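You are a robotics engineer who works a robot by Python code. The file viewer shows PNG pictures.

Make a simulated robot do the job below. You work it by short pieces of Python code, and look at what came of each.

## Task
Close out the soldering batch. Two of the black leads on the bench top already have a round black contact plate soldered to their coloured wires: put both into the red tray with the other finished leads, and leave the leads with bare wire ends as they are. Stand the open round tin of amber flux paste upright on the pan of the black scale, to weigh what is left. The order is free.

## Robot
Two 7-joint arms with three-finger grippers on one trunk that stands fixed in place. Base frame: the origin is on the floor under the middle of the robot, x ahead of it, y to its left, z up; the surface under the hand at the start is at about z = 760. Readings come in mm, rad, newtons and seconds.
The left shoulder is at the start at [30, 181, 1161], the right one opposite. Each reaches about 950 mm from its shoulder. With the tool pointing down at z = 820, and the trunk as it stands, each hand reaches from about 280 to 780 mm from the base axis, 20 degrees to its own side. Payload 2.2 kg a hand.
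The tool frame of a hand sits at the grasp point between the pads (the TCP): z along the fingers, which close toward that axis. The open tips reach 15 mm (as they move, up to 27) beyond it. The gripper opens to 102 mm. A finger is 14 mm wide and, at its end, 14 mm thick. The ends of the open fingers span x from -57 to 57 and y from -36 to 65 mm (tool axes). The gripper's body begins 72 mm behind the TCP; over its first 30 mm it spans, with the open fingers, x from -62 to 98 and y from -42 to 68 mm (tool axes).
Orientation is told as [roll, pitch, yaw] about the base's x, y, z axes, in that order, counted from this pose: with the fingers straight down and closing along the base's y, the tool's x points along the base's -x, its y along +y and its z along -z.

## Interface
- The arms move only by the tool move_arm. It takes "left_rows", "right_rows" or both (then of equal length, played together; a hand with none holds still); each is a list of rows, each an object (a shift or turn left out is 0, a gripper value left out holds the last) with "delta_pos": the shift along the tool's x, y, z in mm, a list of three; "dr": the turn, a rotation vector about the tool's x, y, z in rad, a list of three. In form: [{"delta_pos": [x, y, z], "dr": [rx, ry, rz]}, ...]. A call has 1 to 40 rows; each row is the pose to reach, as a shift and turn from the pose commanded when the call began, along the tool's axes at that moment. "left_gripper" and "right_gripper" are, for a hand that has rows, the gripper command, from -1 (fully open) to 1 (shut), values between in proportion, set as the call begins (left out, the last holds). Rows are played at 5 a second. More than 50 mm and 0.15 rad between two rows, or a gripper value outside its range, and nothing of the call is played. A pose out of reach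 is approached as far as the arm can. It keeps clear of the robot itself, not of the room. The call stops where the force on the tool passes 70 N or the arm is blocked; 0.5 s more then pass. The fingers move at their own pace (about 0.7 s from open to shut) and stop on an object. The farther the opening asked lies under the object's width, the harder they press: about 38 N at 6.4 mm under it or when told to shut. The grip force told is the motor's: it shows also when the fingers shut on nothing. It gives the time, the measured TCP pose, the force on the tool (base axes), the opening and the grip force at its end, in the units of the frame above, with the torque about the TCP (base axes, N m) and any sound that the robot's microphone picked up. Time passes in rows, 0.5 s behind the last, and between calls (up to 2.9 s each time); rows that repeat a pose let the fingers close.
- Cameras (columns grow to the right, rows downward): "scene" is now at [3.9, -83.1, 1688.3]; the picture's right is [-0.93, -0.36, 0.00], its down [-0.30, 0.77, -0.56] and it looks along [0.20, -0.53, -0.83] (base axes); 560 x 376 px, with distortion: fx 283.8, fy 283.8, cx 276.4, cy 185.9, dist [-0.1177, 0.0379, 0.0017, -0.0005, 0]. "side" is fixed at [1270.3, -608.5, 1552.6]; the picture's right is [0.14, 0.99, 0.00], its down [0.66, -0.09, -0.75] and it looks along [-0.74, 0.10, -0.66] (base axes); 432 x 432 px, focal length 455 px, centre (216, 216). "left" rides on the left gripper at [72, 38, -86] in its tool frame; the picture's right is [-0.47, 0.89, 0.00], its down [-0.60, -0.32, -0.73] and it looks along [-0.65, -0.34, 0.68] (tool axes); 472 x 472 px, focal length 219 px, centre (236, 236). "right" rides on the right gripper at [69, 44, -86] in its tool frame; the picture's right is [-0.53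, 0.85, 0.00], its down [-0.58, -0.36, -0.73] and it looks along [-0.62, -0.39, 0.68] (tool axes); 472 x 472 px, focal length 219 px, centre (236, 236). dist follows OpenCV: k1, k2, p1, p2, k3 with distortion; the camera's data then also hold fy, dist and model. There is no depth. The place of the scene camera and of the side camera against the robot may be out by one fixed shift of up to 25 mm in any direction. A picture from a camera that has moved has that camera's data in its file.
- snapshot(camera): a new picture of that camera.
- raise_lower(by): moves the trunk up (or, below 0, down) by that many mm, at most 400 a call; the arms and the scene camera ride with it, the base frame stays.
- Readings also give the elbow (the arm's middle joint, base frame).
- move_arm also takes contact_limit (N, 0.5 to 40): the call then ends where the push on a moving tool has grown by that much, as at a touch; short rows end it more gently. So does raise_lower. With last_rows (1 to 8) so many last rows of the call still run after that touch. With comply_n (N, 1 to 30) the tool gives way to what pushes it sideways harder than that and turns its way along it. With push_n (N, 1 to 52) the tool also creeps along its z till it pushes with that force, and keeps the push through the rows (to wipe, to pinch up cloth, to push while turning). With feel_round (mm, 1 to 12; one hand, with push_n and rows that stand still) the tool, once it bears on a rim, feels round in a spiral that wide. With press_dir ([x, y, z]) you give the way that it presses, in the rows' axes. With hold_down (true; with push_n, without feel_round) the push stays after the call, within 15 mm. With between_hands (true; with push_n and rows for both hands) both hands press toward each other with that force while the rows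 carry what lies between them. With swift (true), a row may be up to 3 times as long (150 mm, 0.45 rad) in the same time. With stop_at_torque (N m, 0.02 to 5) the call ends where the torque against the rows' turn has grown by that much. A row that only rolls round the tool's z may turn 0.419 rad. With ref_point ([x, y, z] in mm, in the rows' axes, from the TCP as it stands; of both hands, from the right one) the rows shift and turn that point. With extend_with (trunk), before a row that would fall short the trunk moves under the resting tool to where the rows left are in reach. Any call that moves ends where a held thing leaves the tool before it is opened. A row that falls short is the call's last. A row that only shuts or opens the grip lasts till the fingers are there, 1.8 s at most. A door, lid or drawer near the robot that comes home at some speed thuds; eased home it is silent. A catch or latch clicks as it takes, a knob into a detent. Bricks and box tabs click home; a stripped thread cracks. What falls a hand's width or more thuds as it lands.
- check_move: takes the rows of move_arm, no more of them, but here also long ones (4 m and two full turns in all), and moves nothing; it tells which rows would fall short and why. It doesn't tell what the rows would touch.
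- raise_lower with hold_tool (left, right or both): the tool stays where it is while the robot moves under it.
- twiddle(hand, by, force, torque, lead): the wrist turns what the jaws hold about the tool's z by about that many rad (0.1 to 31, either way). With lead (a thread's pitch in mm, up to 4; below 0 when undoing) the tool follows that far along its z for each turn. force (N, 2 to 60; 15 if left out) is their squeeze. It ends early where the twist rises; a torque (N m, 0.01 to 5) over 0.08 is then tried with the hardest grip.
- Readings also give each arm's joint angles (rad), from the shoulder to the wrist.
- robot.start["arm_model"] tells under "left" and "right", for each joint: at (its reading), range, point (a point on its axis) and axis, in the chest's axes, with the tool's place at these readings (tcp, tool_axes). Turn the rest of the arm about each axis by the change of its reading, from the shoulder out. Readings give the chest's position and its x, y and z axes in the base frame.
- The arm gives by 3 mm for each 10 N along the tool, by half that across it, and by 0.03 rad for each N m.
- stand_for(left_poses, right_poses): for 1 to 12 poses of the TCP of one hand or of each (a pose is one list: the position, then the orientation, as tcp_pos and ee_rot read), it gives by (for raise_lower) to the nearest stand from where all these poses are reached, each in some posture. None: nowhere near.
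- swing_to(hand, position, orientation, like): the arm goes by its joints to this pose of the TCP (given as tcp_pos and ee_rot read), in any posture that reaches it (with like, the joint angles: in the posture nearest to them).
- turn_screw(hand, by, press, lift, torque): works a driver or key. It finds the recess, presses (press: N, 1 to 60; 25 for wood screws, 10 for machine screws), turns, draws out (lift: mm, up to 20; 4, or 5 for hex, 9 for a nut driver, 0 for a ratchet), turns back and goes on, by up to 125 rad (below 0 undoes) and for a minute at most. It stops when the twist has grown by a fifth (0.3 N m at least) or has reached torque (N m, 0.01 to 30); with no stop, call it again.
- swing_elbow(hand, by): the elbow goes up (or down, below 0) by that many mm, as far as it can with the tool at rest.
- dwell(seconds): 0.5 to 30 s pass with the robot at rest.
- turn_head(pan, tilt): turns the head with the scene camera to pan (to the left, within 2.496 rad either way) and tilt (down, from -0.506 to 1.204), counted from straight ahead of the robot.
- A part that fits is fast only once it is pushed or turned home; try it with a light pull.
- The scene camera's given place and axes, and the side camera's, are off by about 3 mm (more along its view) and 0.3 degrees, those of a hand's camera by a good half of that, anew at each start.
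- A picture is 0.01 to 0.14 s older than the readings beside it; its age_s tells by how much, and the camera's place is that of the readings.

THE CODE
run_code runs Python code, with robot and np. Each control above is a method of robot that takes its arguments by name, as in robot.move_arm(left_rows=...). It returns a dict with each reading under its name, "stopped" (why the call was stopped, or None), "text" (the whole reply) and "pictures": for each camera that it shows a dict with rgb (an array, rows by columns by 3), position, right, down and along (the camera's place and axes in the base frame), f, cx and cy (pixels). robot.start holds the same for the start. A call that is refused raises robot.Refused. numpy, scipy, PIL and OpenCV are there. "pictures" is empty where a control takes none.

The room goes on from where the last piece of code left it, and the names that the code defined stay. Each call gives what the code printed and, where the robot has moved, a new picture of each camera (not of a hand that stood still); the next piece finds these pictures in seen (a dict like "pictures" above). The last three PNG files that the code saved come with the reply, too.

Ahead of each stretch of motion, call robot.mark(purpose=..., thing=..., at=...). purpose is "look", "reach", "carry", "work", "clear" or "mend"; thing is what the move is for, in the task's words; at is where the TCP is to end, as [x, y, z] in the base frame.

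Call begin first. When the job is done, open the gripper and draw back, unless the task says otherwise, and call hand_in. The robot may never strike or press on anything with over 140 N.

Request:
begin()

```text
The code runs in /workdir/runs/start0.
clock: 0.0
left_tcp_pos: [492.7, -46.8, 1040.5]
left_ee_rot: [0.002, 0.001, 0.0]
left_force: [0.0, 0.5, -0.2]
left_ft_torque: [-0.01, 0.0, 0.02]
left_gripper_width: 100.2
left_finger_force: 0.0
left_joint angles: [-0.496, 0.63, 0.127, 1.66, -0.384, 0.932, 0.759]
left_elbow: [263.7, 149.0, 1448.4]
right_tcp_pos: [39.7, -609.1, 1028.3]
right_ee_rot: [0.004, 0.002, 0.0]
right_force: [0.0, -0.4, -0.1]
right_ft_torque: [0.0, 0.0, 0.01]
right_gripper_width: 99.4
right_finger_force: 0.1
right_joint angles: [1.55, -0.119, 0.262, 1.908, -0.01, 0.738, -1.543]
right_elbow: [31.6, -346.1, 1487.9]
trunk travel left (down, up): [-245.0, 295.0]
chest position: [2.7, -2.9, 1159.6]
chest axes: [[1.0, -0.0004, -0.0019], [0.0004, 1.0, 0.0019], [0.0019, -0.0019, 1.0]]
head pan, tilt: [-1.203, 0.97]
at 0 s; pictures: scene, right, left, side
```

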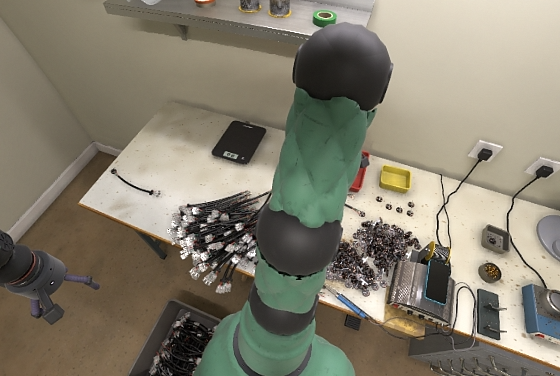

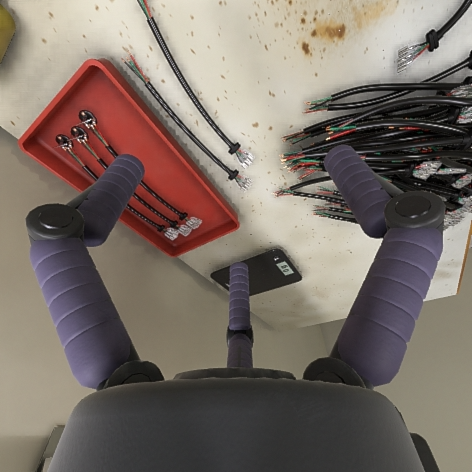

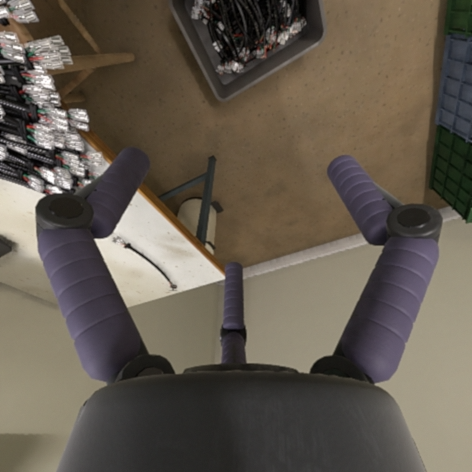

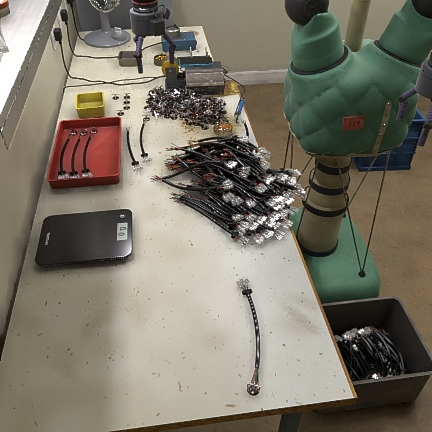

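```python
from PIL import Image
import cv2
print(robot.start.keys())
P=robot.start['pictures']
for k,v in P.items():
    print(k,{a:b for a,b in v.items() if a!='rgb'})
def up(p,name,s=3,box=None):
    im=Image.fromarray(np.asarray(p['rgb']).astype(np.uint8))
    if box: im=im.crop(box)
    im=im.resize((int(im.width*s),int(im.height*s)),Image.BICUBIC); im.save(name)
up(P['scene'],'a.png',3);up(P['side'],'b.png',3);up(P['right'],'c.png',3)
print(robot.start['arm_model'])
```

```text
dict_keys(['stopped', 'text', 'clock', 'left_tcp_pos', 'left_ee_rot', 'left_force', 'left_ft_torque', 'left_gripper_width', 'left_finger_force', 'left_joint angles', 'left_elbow', 'right_tcp_pos', 'right_ee_rot', 'right_force', 'right_ft_torque', 'right_gripper_width', 'right_finger_force', 'right_joint angles', 'right_elbow', 'trunk travel left (down, up)', 'chest position', 'chest axes', 'head pan, tilt', 'pictures', 'arm_model'])
scene {'position': array([   3.9,  -83.1, 1688.3]), 'right': array([-0.9332, -0.3593,  0.0011]), 'down': array([-0.2974,  0.7707, -0.5635]), 'along': array([ 0.2017, -0.5262, -0.8261]), 'f': 283.8, 'cx': 276.4, 'cy': 185.9, 'fy': 283.8, 'dist': array([-0.1177,  0.0379,  0.0017, -0.0005,  0.    ]), 'model': 'radial', 'age_s': 0.04}
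right {'position': array([ -30.4, -568. , 1113.6]), 'right': array([0.5352, 0.8447, 0.0009]), 'down': array([ 0.5768, -0.3662,  0.7303]), 'along': array([ 0.6171, -0.3904, -0.6832]), 'f': 218.6, 'cx': 236.0, 'cy': 236.0, 'age_s': 0.043}
left {'position': array([ 419.8,   -8.6, 1127.8]), 'right': array([0.4647, 0.8855, 0.0012]), 'down': array([ 0.6044, -0.3182,  0.7303]), 'along': array([ 0.6471, -0.3387, -0.6831]), 'f': 218.6, 'cx': 236.0, 'cy': 236.0, 'age_s': 0.026}
side {'position': array([1270.3, -608.5, 1552.6]), 'right': array([0.1371, 0.9906, 0.    ]), 'down': array([ 0.6569, -0.0909, -0.7485]), 'along': array([-0.7414,  0.1026, -0.6631]), 'f': 454.7, 'cx': 216.0, 'cy': 216.0, 'age_s': 0.097}
{'left': {'at': [-0.4962, 0.62971, 0.12706, 1.66051, -0.3845, 0.93201, 0.75887], 'range': [[-2.25147, 2.25147], [-1.46608, 2.05949], [-0.45379, 1.65806], [0.03491, 2.56563], [-2.86234, 2.86234], [-2.00713, 2.00713], [-3.00197, 3.00197]], 'point': [[28.1, 125.7, -156.2], [27.8, 183.4, 1.1], [124.5, 186.3, 161.4], [261.6, 154.4, 290.5], [351.1, 89.1, 253.3], [488.3, -41.2, 113.8], [488.5, -41.4, 43.8]], 'axis': [[-0.0017, 0.3447, 0.9387], [0.4766, 0.8255, -0.3022], [0.4766, 0.8255, -0.3022], [0.4766, 0.8255, -0.3022], [-0.5838, 0.5543, 0.5933], [0.6884, 0.7254, -0.0003], [-0.0025, 0.0028, 1.0]], 'slides': [False, False, False, False, False, False, False], 'tcp': [488.9, -41.8, -114.7], 'tool_axes': [[-1.0, 0.0004, -0.0025], [0.0004, 1.0, -0.0028], [0.0025, -0.0028, -1.0]]}, 'right': {'at': [1.54933, -0.11781, 0.26232, 1.90747, -0.00977, 0.73897, -1.54322], 'range': [[-2.25147, 2.25147], [-1.46608, 2.05949], [-0.45379, 1.65806], [0.03491, 2.56563], [-2.86234, 2.86234], [-2.00713, 2.00713], [-3.00197, 3.00197]], 'point': [[28.1, -121.9, -155.7], [27.8, -179.1, 1.7], [27.0, -221.8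, 184.0], [28.1, -343.8, 331.0], [30.7, -446.5, 275.1], [35.5, -605.2, 101.8], [35.7, -605.4, 31.8]], 'axis': [[0.0018, 0.3412, -0.94], [0.9998, 0.0202, 0.0092], [0.9998, 0.0202, 0.0092], [0.9998, 0.0202, 0.0092], [0.0205, -0.6753, -0.7373], [0.9996, 0.0275, 0.0026], [0.0026, -0.0027, -1.0]], 'slides': [False, False, False, False, False, False, False], 'tcp': [36.1, -605.8, -126.7], 'tool_axes': [[-1.0, 0.0, -0.0026], [0.0, 1.0, -0.0027], [0.0026, -0.0027, -1.0]]}}
at 0 s; pictures: a.png, b.png, c.png
```

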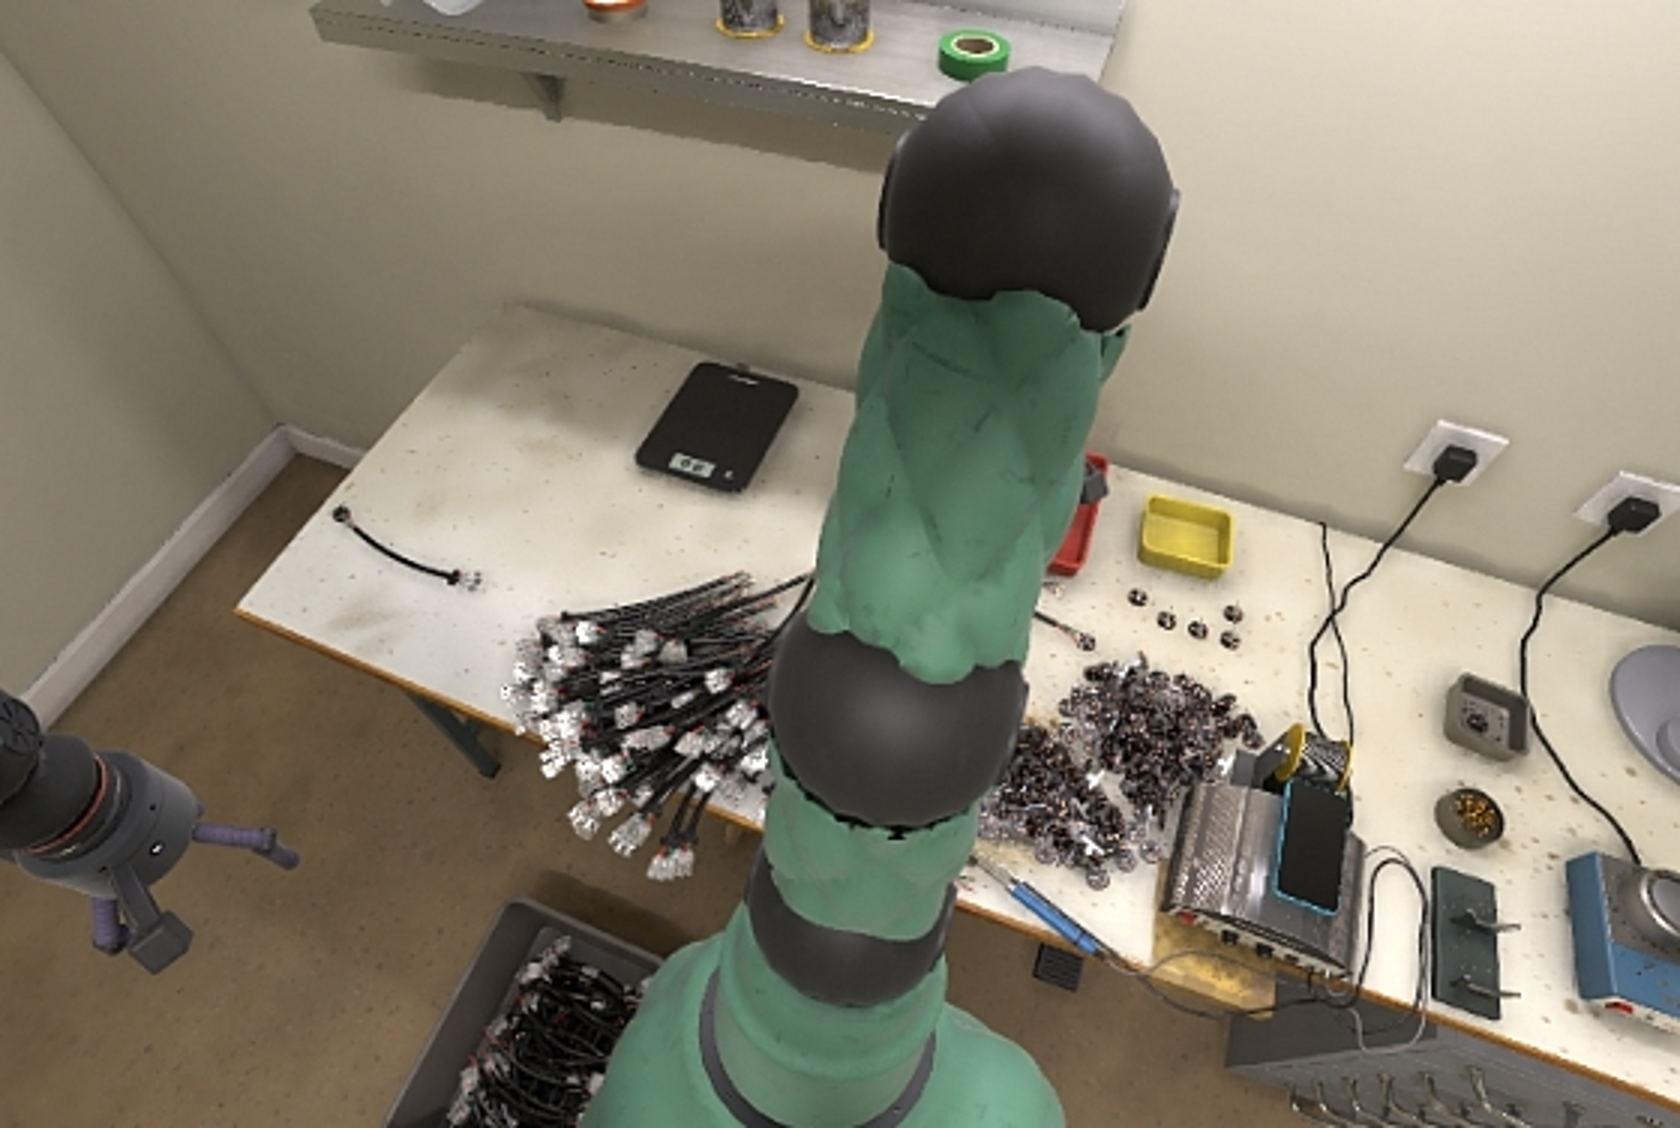

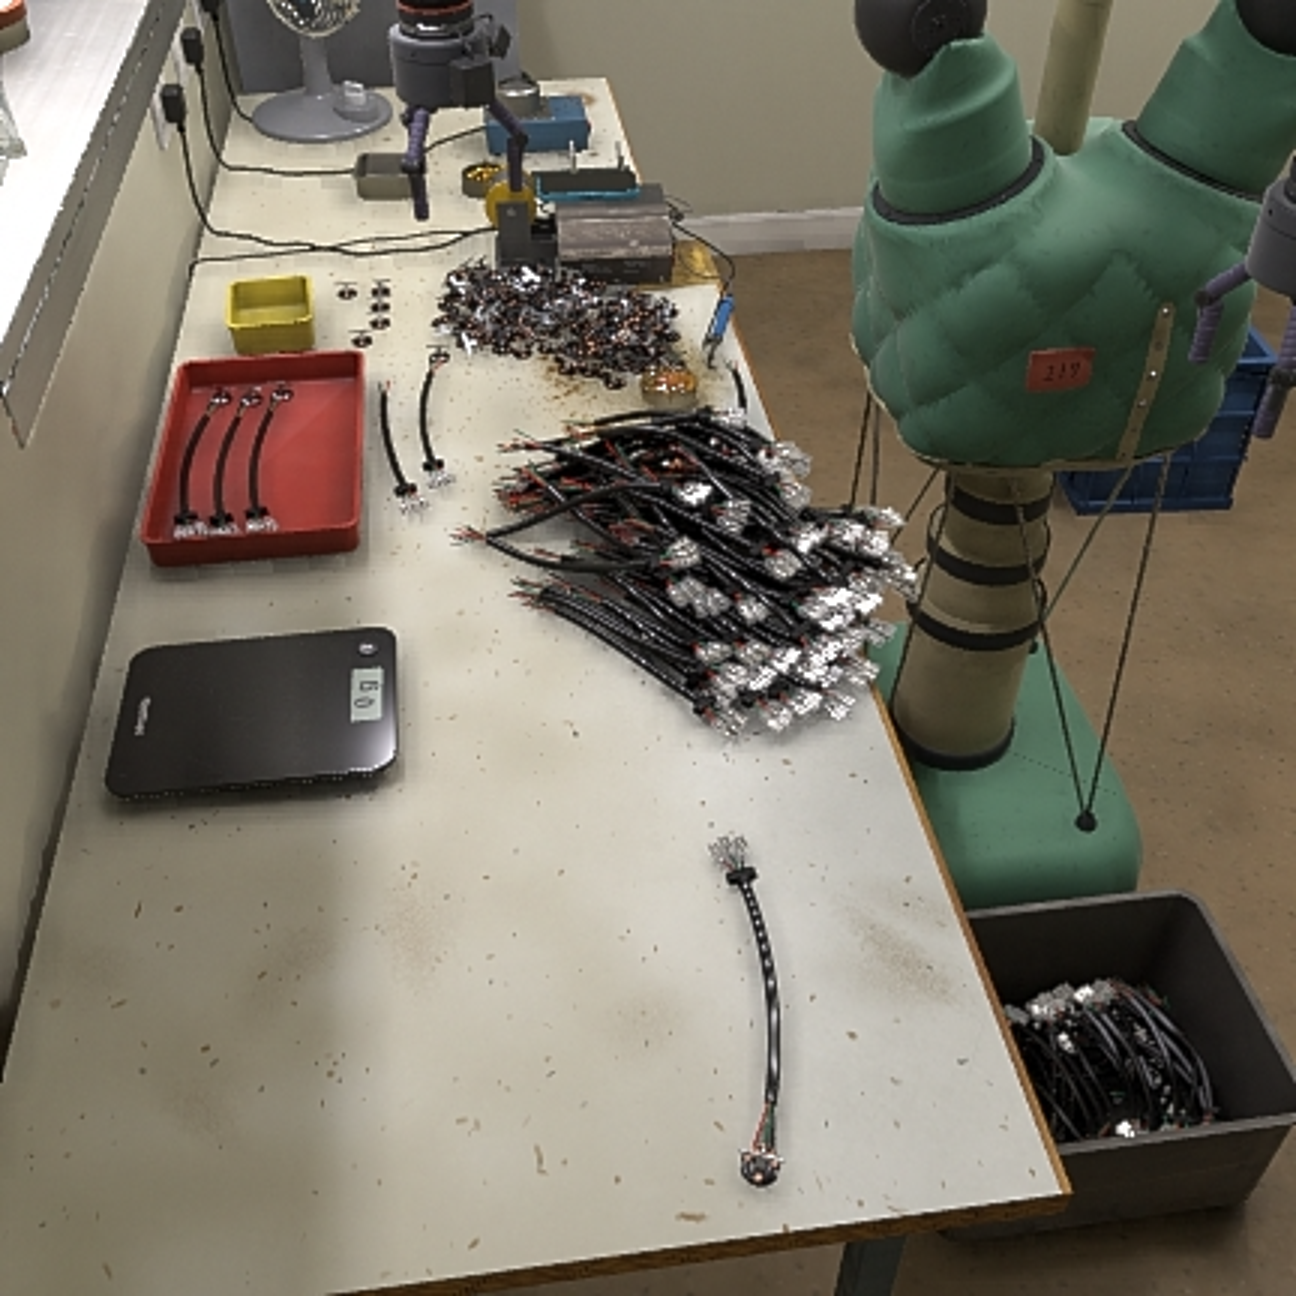

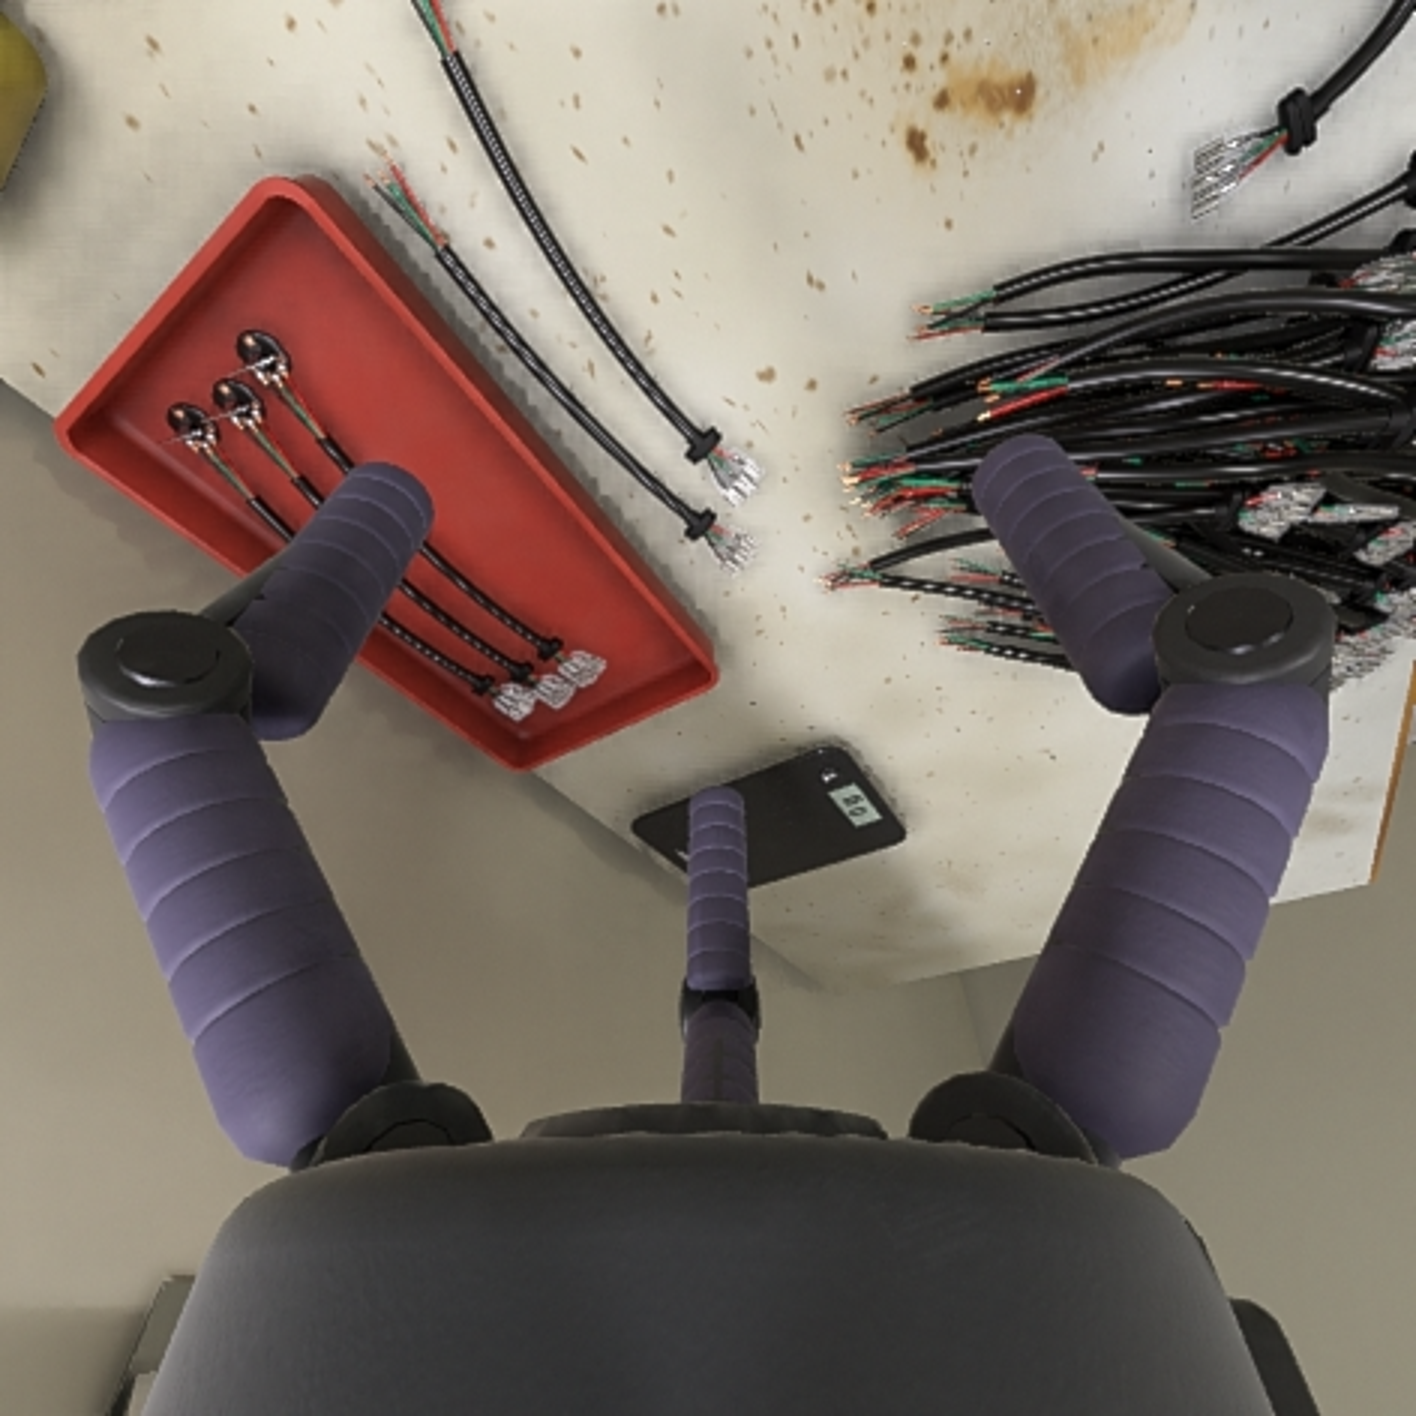

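```python
from scipy.spatial.transform import Rotation as Rot
np.set_printoptions(precision=1,suppress=True)
def ray(p,u,v):
    fy=p.get('fy',p['f'])
    if 'dist' in p and p['dist'] is not None:
        K=np.array([[p['f'],0,p['cx']],[0,fy,p['cy']],[0,0,1.]])
        x,y=cv2.undistortPointsIter(np.array([[[u,v]]],float),K,np.array(p['dist'],float),None,None,(3,100,1e-9))[0,0]
    else:
        x,y=(u-p['cx'])/p['f'],(v-p['cy'])/fy
    d=np.array(p['along'])+x*np.array(p['right'])+y*np.array(p['down'])
    return np.array(p['position'],float),d/np.linalg.norm(d)
def onz(p,u,v,z=760):
    o,d=ray(p,u,v); return o+d*(z-o[2])/d[2]
def proj(p,X):
    X=np.asarray(X,float); D=X-np.array(p['position'])
    z=D@np.array(p['along']); x=D@np.array(p['right'])/z; y=D@np.array(p['down'])/z
    if 'dist' in p and p['dist'] is not None:
        k1,k2,p1,p2,k3=p['dist']; r2=x*x+y*y; k=1+k1*r2+k2*r2**2+k3*r2**3
        x,y=x*k+2*p1*x*y+p2*(r2+2*x*x), y*k+p1*(r2+2*y*y)+2*p2*x*y
    return np.stack([p['cx']+p['f']*x,p['cy']+p.get('fy',p['f'])*y],-1)
def tri(*obs):
    A=np.zeros((3,3));b=np.zeros(3);rs=[]
    for p,u,v in obs:
        o,d=ray(p,u,v);M=np.eye(3)-np.outer(d,d);A+=M;b+=M@o;rs.append((M,o))
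    X=np.linalg.solve(A,b)
    return X,[round(float(np.linalg.norm(M@(X-o))),1) for M,o in rs]
def ortho(p,x0,x1,y0,y1,z=760,s=2,name=None,grid=50):
    xs=np.arange(x0,x1,1/s);ys=np.arange(y1,y0,-1/s)
    X,Y=np.meshgrid(xs,ys);W=np.stack([X,Y,np.full_like(X,z)],-1)
    uv=proj(p,W).astype(np.float32)-0.5
    im=cv2.remap(np.asarray(p['rgb']).astype(np.uint8),uv[...,0],uv[...,1],cv2.INTER_CUBIC)
    im[((W-p['position'])@np.array(p['along']))<0]=0
    ov=im.copy()
    for x in range(int(np.ceil(x0/grid))*grid,int(x1),grid):
        cv2.line(ov,(int((x-x0)*s),0),(int((x-x0)*s),im.shape[0]),(0,160,255),1)
    for y in range(int(np.ceil(y0/grid))*grid,int(y1),grid):
        cv2.line(ov,(0,int((y1-y)*s)),(im.shape[1],int((y1-y)*s)),(0,160,255),1)
    im=cv2.addWeighted(im,.65,ov,.35,0)
    for x in range(int(np.ceil(x0/grid))*grid,int(x1),grid):
        cv2.putText(im,str(x),(int((x-x0)*s)+2,14),0,.45,(0,80,255),1)
    for y in range(int(np.ceil(y0/grid))*grid,int(y1),grid):
        cv2.putText(im,str(y),(2,int((y1-y)*s)-2),0,.45,(0,80,255),1)
    if name: Image.fromarray(im).save(name)
    return im
S,D,R,L=P['scene'],P['side'],P['right'],P['left']
print('plate far',tri((S,342/3,514/3),(D,760/3,1168/3)), tri((S,342/3,514/3),(D,760/3,1168/3),(L,174,287)))
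print('grommet far',tri((S,455/3,577/3),(D,741/3,876/3)),tri((S,455/3,577/3),(D,741/3,876/3),(L,128,246)))
print('grommet near',tri((R,703/3,445/3),(D,433/3,466/3)),onz(R,703/3,445/3,765),onz(D,433/3,466/3,765))
print('grommet bare',tri((R,700/3,523/3),(D,405/3,490/3)),onz(R,700/3,523/3,765),onz(D,405/3,490/3,765))
print('plate near',tri((S,1087/3,641/3),(D,438/3,355/3)))
print('scale button',tri((S,728/3,474/3),(D,367/3,649/3)),tri((R,828/3,775/3),(D,367/3,649/3)),tri((R,828/3,775/3),(S,728/3,474/3)))
print('tin',onz(D,669/3,380/3,785))
ortho(D,-300,850,-950,-200,760,1.4,'a.png');ortho(R,-150,350,-900,-250,763,2,'b.png');up(D,'c.png',8,(130,90,270,180))
```

```text
plate far (array([ 881.2, -486.7,  782.9]), [0.7, 0.7]) (array([ 881.8, -483.7,  773.3]), [7.8, 5.6, 10.0])
grommet far (array([ 664.5, -457.2,  785. ]), [0.5, 0.5]) (array([ 664.7, -453.9,  775.7]), [7.5, 6.6, 11.0])
grommet near (array([ 101.2, -660. ,  777. ]), [5.6, 5.6]) [ 105.9 -657.3  765. ] [  80.8 -666.4  765. ]
grommet bare (array([ 139.6, -687.5,  776.3]), [6.4, 6.4]) [ 145.2 -684.6  765. ] [ 119.9 -695.   765. ]
plate near (array([-112.2, -655.9,  784.9]), [1.2, 1.2])
scale button (array([ 398. , -725. ,  801.2]), [1.7, 1.7]) (array([ 385.8, -720.2,  787.4]), [5.3, 5.3]) (array([ 399.9, -726.7,  784.2]), [10.6, 10.6])
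tin [ -21.3 -406.6  785. ]
at 0 s; pictures: a.png, b.png, c.png
```

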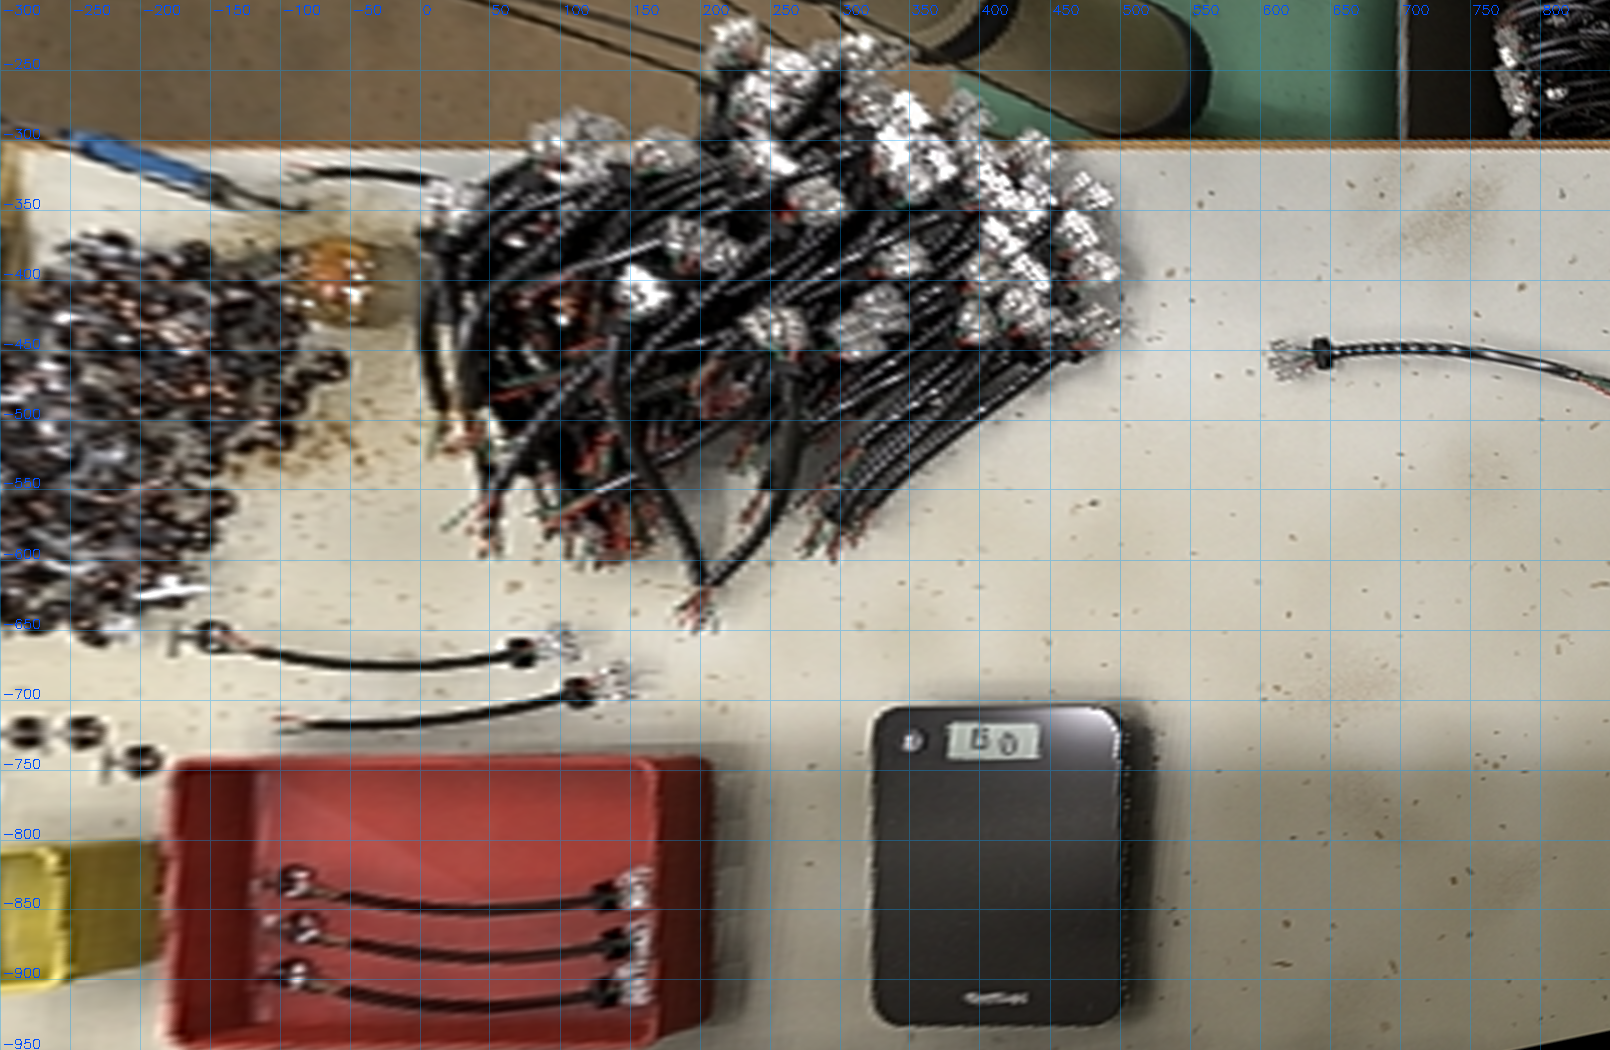

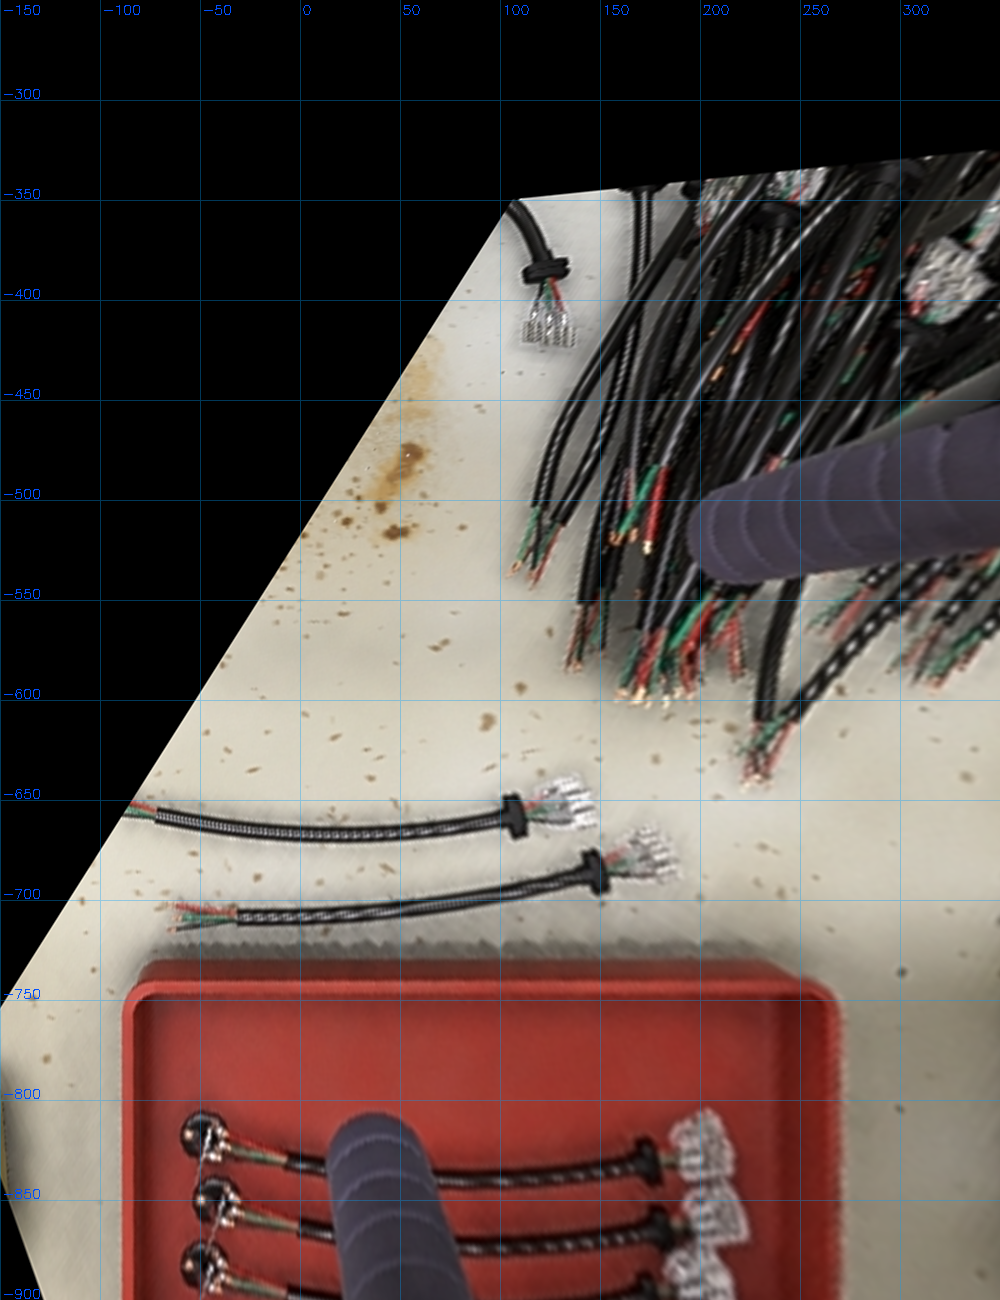

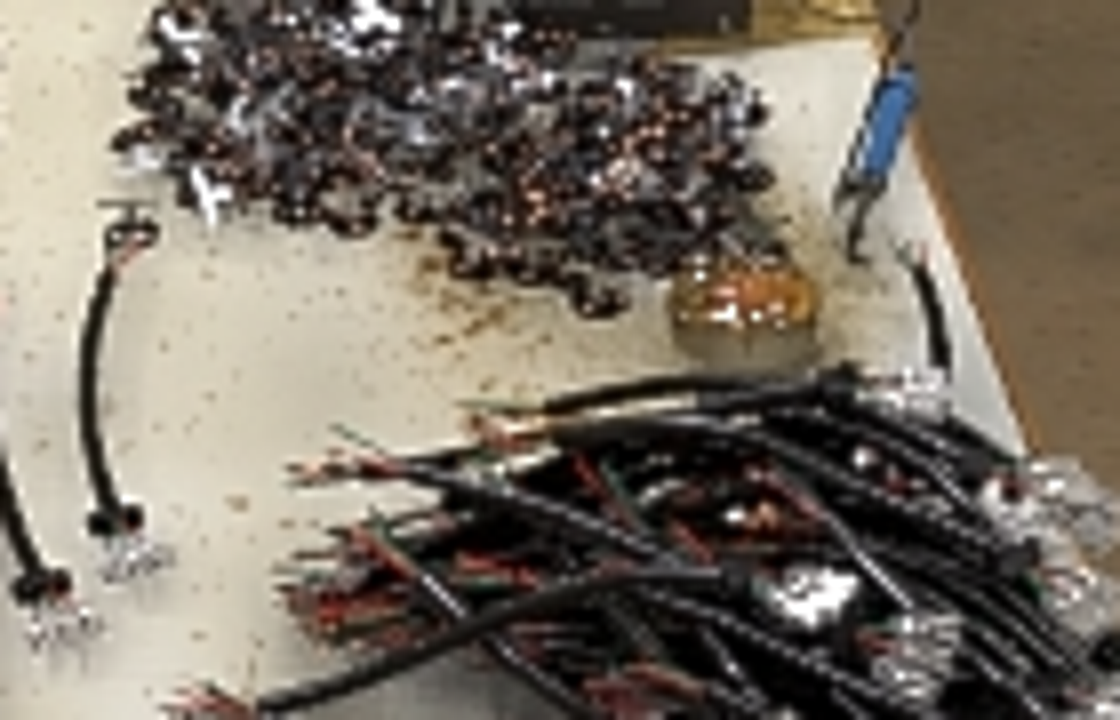

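```python
from scipy.optimize import least_squares
up(L,'a.png',8,(100,220,200,310))
up(S,'b.png',10,(100,155,175,210))
obs=[[(S,342/3,514/3),(D,760/3,1168/3),(L,174,287)],
[(S,455/3,577/3),(D,741/3,876/3),(L,128,246)],
[(R,703/3,445/3),(D,433/3,466/3)],
[(R,700/3,523/3),(D,405/3,490/3)],
[(S,1087/3,641/3),(D,438/3,355/3)],
[(S,728/3,474/3),(D,367/3,649/3),(R,828/3,775/3)],
[(R,263/3,353/3),(D,280/3,396/3)],
[(R,549/3,648/3),(D,257/3,513/3)],
[(S,691/3,465/3),(D,366/3,695/3),(R,855/3,805/3)]]
def sh(p,s):
    q=dict(p);q['position']=np.array(p['position'])+s;return q
def res(x):
    r=[]
    for i,o in enumerate(obs):
        X=x[3+3*i:6+3*i]
        for p,u,v in o:
            q=sh(p,x[:3]) if (p is S or p is D) else p
            r+=list(proj(q,X)-[u,v])
    return r
x0=np.concatenate([[0,0,0]]+[tri(*o)[0] for o in obs])
so=least_squares(res,x0);print(so.x.reshape(-1,3),so.fun)
SH=so.x[:3]
ortho(sh(D,SH),-300,1000,-1000,-200,765,1.2,'c.png')
```

```text
[[   4.     5.2  -23.1]
 [ 886.  -482.   761.6]
 [ 669.1 -452.3  762.7]
 [ 108.9 -659.4  757.6]
 [ 148.5 -687.1  758.4]
 [-108.2 -650.6  761.6]
 [ 400.6 -719.6  775.9]
 [ -49.6 -820.8  757.2]
 [ 172.5 -829.1  763.2]
 [ 455.9 -718.9  774.6]] [-0.1 -0.5  0.2  0.1 -0.3 -0.4 -0.1 -0.3  0.1  0.1 -0.1 -0.2 -0.1  0.1
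  0.2  0.  -0.2  0.1  0.3  0.1 -0.2  0.3 -0.3 -0.2  0.1  0.8 -0.4 -0.
  0.2  0.3  0.  -0.  -0.  -0.   0.4 -0.3 -0.6 -0.3  0.2  0.5 -0.1  0.1
  0.1  0.3]
at 0 s; pictures: a.png, b.png, c.png
```

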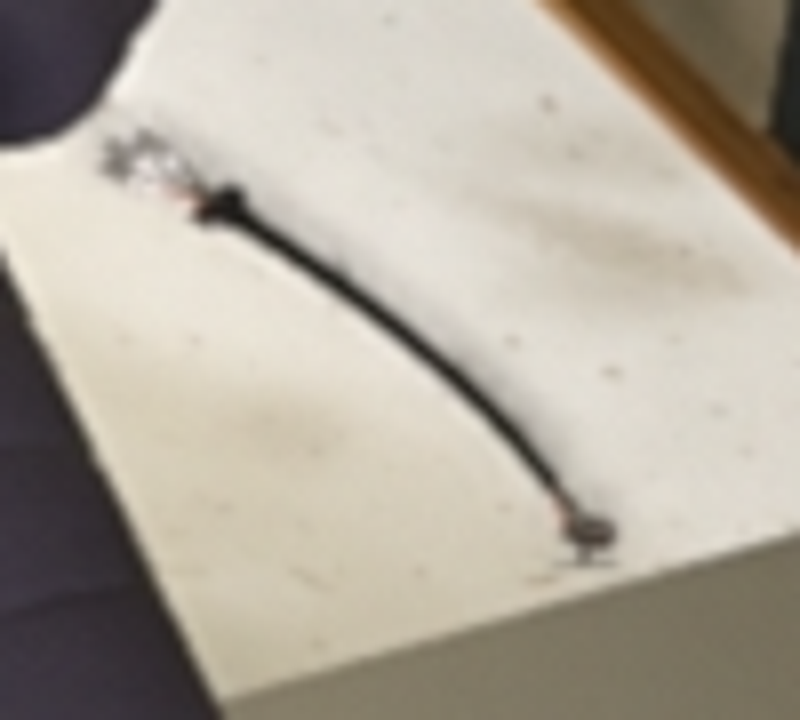

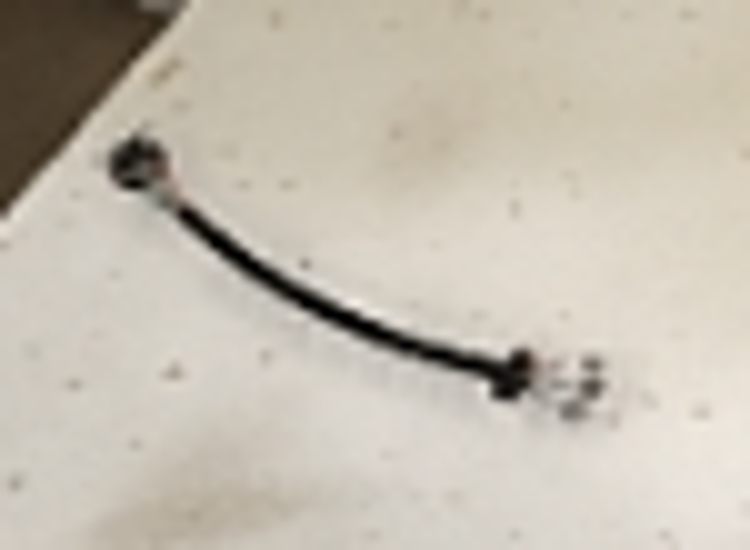

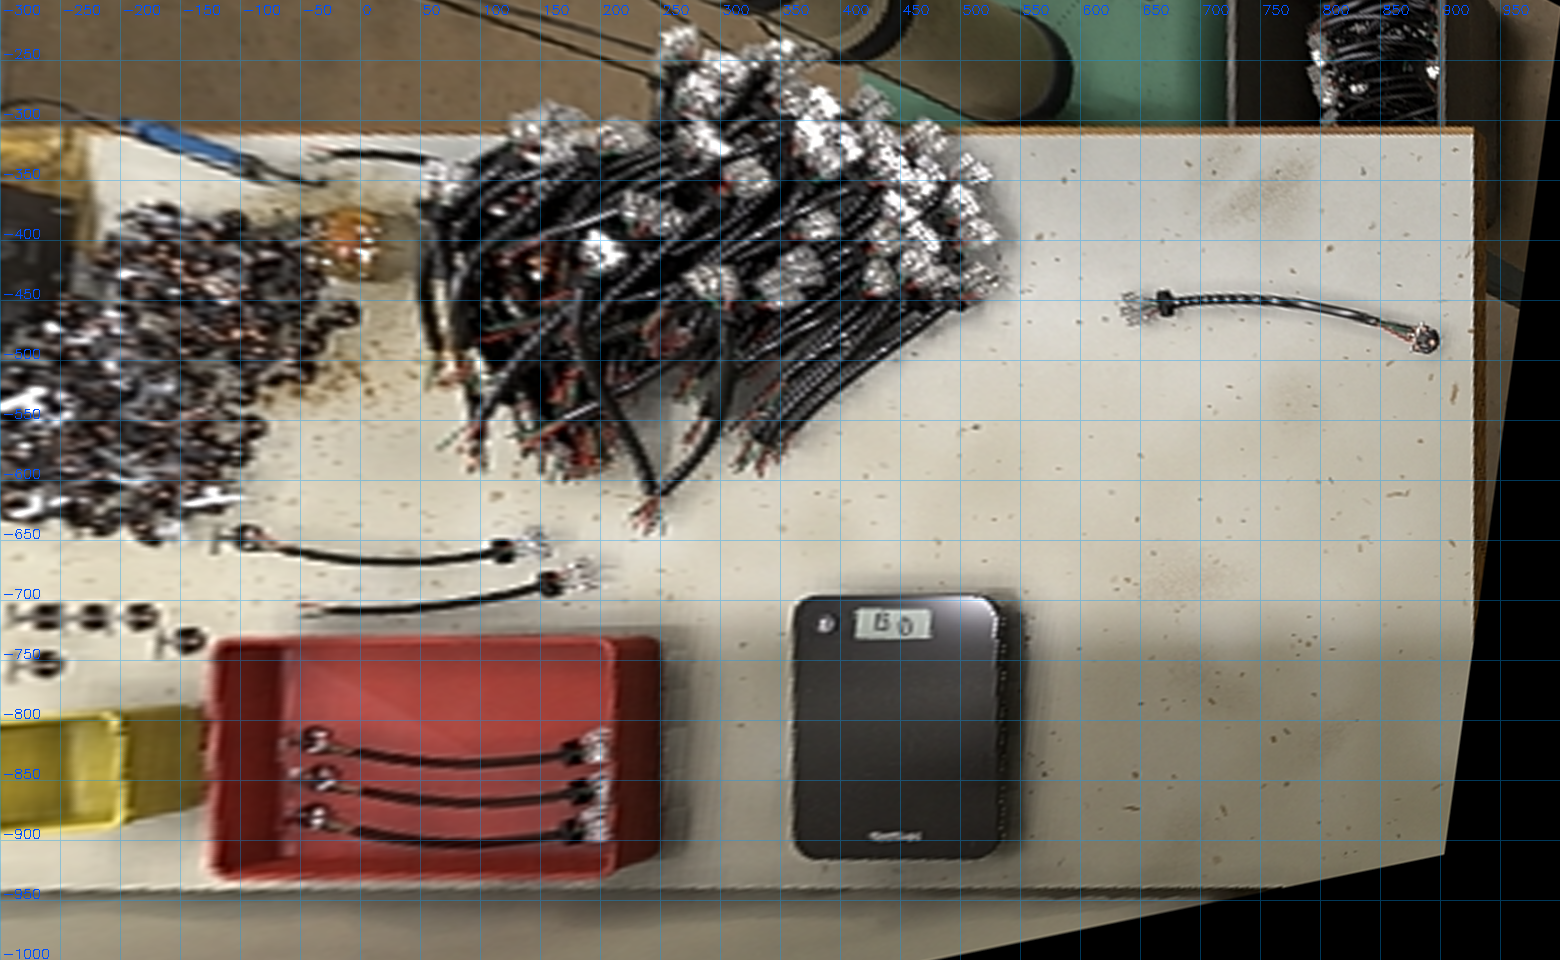

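```python
S2,D2=sh(S,SH),sh(D,SH)
print('shelf corner bottom',tri((S2,320/3,40/3),(D2,25/3,445/3)))
print('shelf corner top',tri((S2,311/3,10/3),(D2,2/3,390/3)))
print('tray rim corners',tri((R,275/3,180/3),(D2,363/3,352/3)),tri((R,718/3,683/3),(D2,358/3,527/3)),tri((R,517/3,770/3),(D2,142/3,543/3)),tri((R,57/3,435/3),(D2,180/3,362/3)))
for z in (775,): print([onz(D2,u/3,v/3,z) for u,v in [(130,648),(396,624),(399,778),(102,797)]],[onz(S2,u/3,v/3,z) for u,v in [(700,358),(803,383),(745,492),(632,462)]])
poses={'A':[15,-667,770,0,0,0],'tray':[80,-790,775,0,0,0],'B':[765,-452,770,0,0,0],'Bflip':[765,-452,770,0,0,3.14],'tin':[15,-402,775,0,0,0],'scale':[455,-810,795,0,0,0],'B_up':[765,-452,880,0,0,0],'scale_up':[455,-810,880,0,0,0]}
for k,v in poses.items():
    r=robot.stand_for(right_poses=[v]);print(k,r['text'] if isinstance(r,dict) else r)
print(robot.stand_for(right_poses=list(poses.values())))
```

```text
shelf corner bottom (array([ 858.9, -759. , 1276.5]), [1.3, 1.3])
shelf corner top (array([ 860. , -761.9, 1302. ]), [5.5, 5.5])
tray rim corners (array([ -81. , -731.7,  787.8]), [3.3, 3.3]) (array([ 244.2, -730.3,  789.3]), [3.1, 3.1]) (array([ 241.7, -920.3,  788.9]), [1.6, 1.6]) (array([ -81.3, -922.5,  788.5]), [0.2, 0.2])
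[array([ 371.5, -914.6,  775. ]), array([ 370.8, -694.8,  775. ]), array([ 551.3, -692.5,  775. ]), array([ 540.4, -911. ,  775. ])] [array([ 541.5, -918.1,  775. ]), array([ 374.1, -923.4,  775. ]), array([ 368.7, -703.7,  775. ]), array([ 537.2, -696.4,  775. ])]
A by: 0.0
tray by: -100.0
B by: None
Bflip by: None
tin by: 0.0
scale by: None
B_up by: None
scale_up by: None
{'stopped': None, 'text': 'by: None', 'by': None, 'pictures': {}}
at 0 s; pictures: scene, side
```

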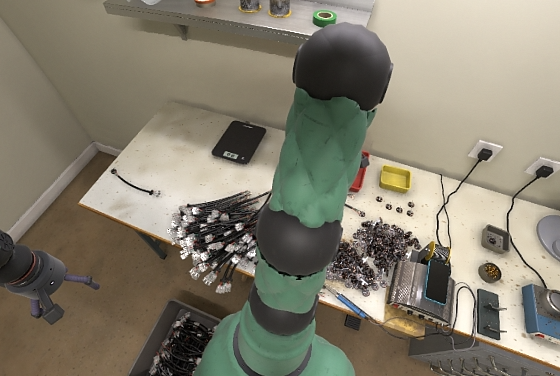

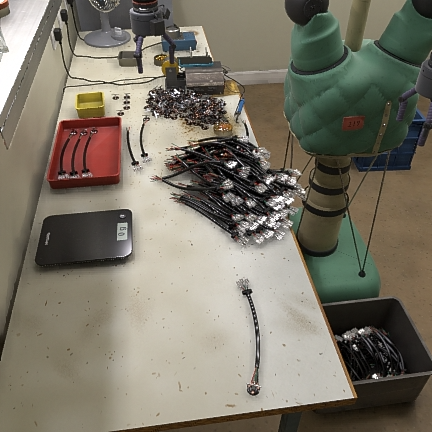

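```python
R0=np.diag([-1.,1,-1])
def Rof(rpy): return Rot.from_euler('xyz',rpy).as_matrix()@R0
def rpyof(M): return Rot.from_matrix(M@R0.T).as_euler('xyz')
st=robot.start
Rt=Rof(st['right_ee_rot']);pt=np.array(st['right_tcp_pos'])
def fing(p,pt,Rt,u,v,ang):
    o,d=ray(p,u,v);o=Rt.T@(o-pt);d=Rt.T@d
    e=np.array([np.cos(ang),np.sin(ang),0]);n=np.array([-e[1],e[0],0])
    X=o-d*(o@n)/(d@n);return np.array([X@e,X[2]])
for nm,(u,v) in dict(tip=(385,505),knuck=(215,690),base=(430,1190)).items(): print(nm,fing(R,pt,Rt,u/3,v/3,np.radians(-30)))
for nm,(u,v) in dict(tip=(1020,478),knuck=(1195,660),base=(960,1180)).items(): print(nm,fing(R,pt,Rt,u/3,v/3,np.radians(90)))
am=st['arm_model']['right']
def fk(q,chest):
    T=np.eye(3);t=np.zeros(3);pts=[]
    for i in range(7):
        a=np.array(am['axis'][i]);p=np.array(am['point'][i])
        pts.append(T@p+t+chest)
        Ri=Rot.from_rotvec(a/np.linalg.norm(a)*(q[i]-am['at'][i])).as_matrix()
        t=t+T@(p-Ri@p);T=T@Ri
    return T@np.array(am['tcp'])+t+chest, T@np.array(am['tool_axes']).T, np.array(pts)
pp=np.array(am['point']);print([np.linalg.norm(pp[i]-pp[j]) for i,j in [(1,2),(2,3),(3,5)]],np.linalg.norm(pp[5]-am['tcp']))
def tilted(yaw,tilt,az):
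    # fingers lean outward toward azimuth az
    ax=np.array([np.sin(az),-np.cos(az),0])
    return Rot.from_rotvec(ax*tilt).as_matrix()@Rof([0,0,yaw])
rad=np.radians
print(tilted(0,rad(20),0)[:,2]*100)
for nm,p,azs in [('B',[760,-452,782],(0,-20)),('B2',[740,-450,782],(0,-20)),('scale',[452,-808,805],(-56,)),('scale2',[440,-795,805],(-56,))]:
  for az in azs:
    print(nm,az,[(t,robot.stand_for(right_poses=[list(p)+list(rpyof(tilted(0,rad(t),rad(az))))])['by']) for t in (5,8,10,12,15,18,21,25,30)])
```

```text
tip [60.2  8.1]
knuck [ 64.4 -34.4]
base [ 29.3 -77.2]
tip [55.7 13.2]
knuck [ 60.3 -31.9]
base [ 22.7 -76.3]
[np.float64(187.23573376895772), np.float64(191.03457802188586), np.float64(347.7317356814014)] 228.50157548690993
[ 34.2   0.  -94. ]
B 0 [(5, None), (8, None), (10, None), (12, None), (15, None), (18, None), (21, None), (25, -200.0), (30, -100.0)]
B -20 [(5, None), (8, None), (10, None), (12, None), (15, None), (18, None), (21, None), (25, -100.0), (30, -100.0)]
B2 0 [(5, None), (8, None), (10, None), (12, None), (15, None), (18, None), (21, -100.0), (25, -100.0), (30, -100.0)]
B2 -20 [(5, None), (8, None), (10, None), (12, None), (15, None), (18, None), (21, -100.0), (25, -100.0), (30, -100.0)]
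scale -56 [(5, None), (8, None), (10, None), (12, None), (15, None), (18, -100.0), (21, -100.0), (25, -100.0), (30, -100.0)]
scale2 -56 [(5, None), (8, None), (10, None), (12, None), (15, -100.0), (18, -100.0), (21, -100.0), (25, -100.0), (30, -100.0)]
at 0 s; pictures: scene, side
```

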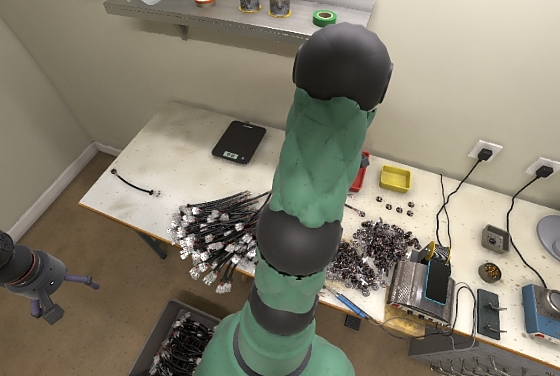

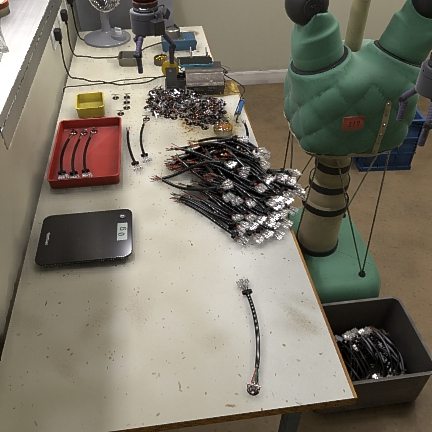

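```python
def tipz(r): return 27-(60-np.sqrt(60**2-(r-22)**2))
FAR=np.array([np.cos(rad(-30)),np.sin(rad(-30)),0])   # raised finger, tool axes
def pinchR(az,tilt): return tilted(rad(az-210),rad(tilt),rad(az))
def pinch_off(r): return -FAR*r/2+np.array([0,0,tipz(r)-7])   # middle between the two tip centres
def pinch_pose(P,az,tilt,r):
    M=pinchR(az,tilt);return np.array(P,float)-M@pinch_off(r),M
def ik(p,M,chest,q0):
    lo,hi=np.array(am['range']).T
    def f(q):
        a,b,_=fk(q,chest);return np.concatenate([a-p,300*Rot.from_matrix(b@M.T).as_rotvec(),0.5*(q-q0)])
    s=least_squares(f,np.clip(q0,lo+1e-3,hi-1e-3),bounds=(lo,hi));return s.x,np.linalg.norm(s.fun[:6])
plan={'A':([5,-667,765],180,30,12),'trayA':([80,-803,768],180,30,12),'tin':([15,-402,768],180,28,44),'tinup':([15,-402,900],180,28,44),'scale':([455,-815,787],-56,28,44),'scaleup':([445,-800,850],-56,28,44),'B':([772,-454,765],-7,30,12),'Bup':([760,-454,850],-7,30,12),'trayB':([80,-772,768],180,30,12)}
q=np.array(st['right_joint angles']);ps=[]
for k,v in plan.items():
    p,M=pinch_pose(*v);ps.append(list(p)+list(rpyof(M)))
    q,e=ik(p,M,np.array([2.7,-2.9,1159.6-130]),q)
    print(k,p,np.round(q,2).tolist(),round(e,1),fk(q,np.array([2.7,-2.9,1029.6]))[2][3],robot.stand_for(right_poses=[ps[-1]])['by'])
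print(robot.stand_for(right_poses=ps))
up(R,'a.png',8,(90,135,170,215));up(R,'b.png',10,(215,250,265,320))
```

```text
A [   9.4 -667.   784.6] [1.38, 0.2, 0.49, 1.54, -0.81, 0.86, -0.22] 0.0 [  66.1 -457.5 1254. ] 0.0
trayA [  84.4 -803.   787.6] [1.3, 0.65, 0.23, 1.01, -0.66, 1.17, -0.44] 0.0 [ 106.4 -518.9 1163.4] -100.0
tin [   3.  -402.   792.3] [1.22, -0.4, 0.82, 2.23, -1.1, 0.66, 0.34] 0.0 [  43.1 -327.9 1327.1] 0.0
tinup [   3.  -402.   924.3] [1.14, -0.66, 0.5, 2.37, -0.73, 0.98, -0.1] 0.0 [ -15.5 -204.3 1383. ] 0.0
scale [ 461.7 -824.9  811.3] [0.96, 0.8, 0.07, 0.96, -0.33, 0.55, -2.43] 0.0 [ 203.6 -489.5 1157.6] -100.0
scaleup [ 451.7 -809.9  874.3] [0.94, 0.65, 0.07, 1.08, -0.34, 0.59, -2.42] 0.0 [ 186.9 -473.  1208.2] 0.0
B [ 767.6 -453.5  784.6] [0.39, 1.02, 0.08, 0.89, -0.27, 0.53, -2.79] 0.0 [ 348.3 -356.5 1125.4] -100.0
Bup [ 755.6 -453.5  869.6] [0.36, 0.87, 0.07, 0.98, -0.28, 0.61, -2.77] 0.0 [ 325.6 -355.4 1184.1] -100.0
trayB [  84.4 -772.   787.6] [1.28, 0.56, 0.26, 1.16, -0.68, 1.1, -0.37] 0.0 [ 104.2 -506.5 1189.2] -100.0
{'stopped': None, 'text': 'by: -100.0', 'by': -100.0, 'pictures': {}}
at 0 s; pictures: scene, side, a.png, b.png
```

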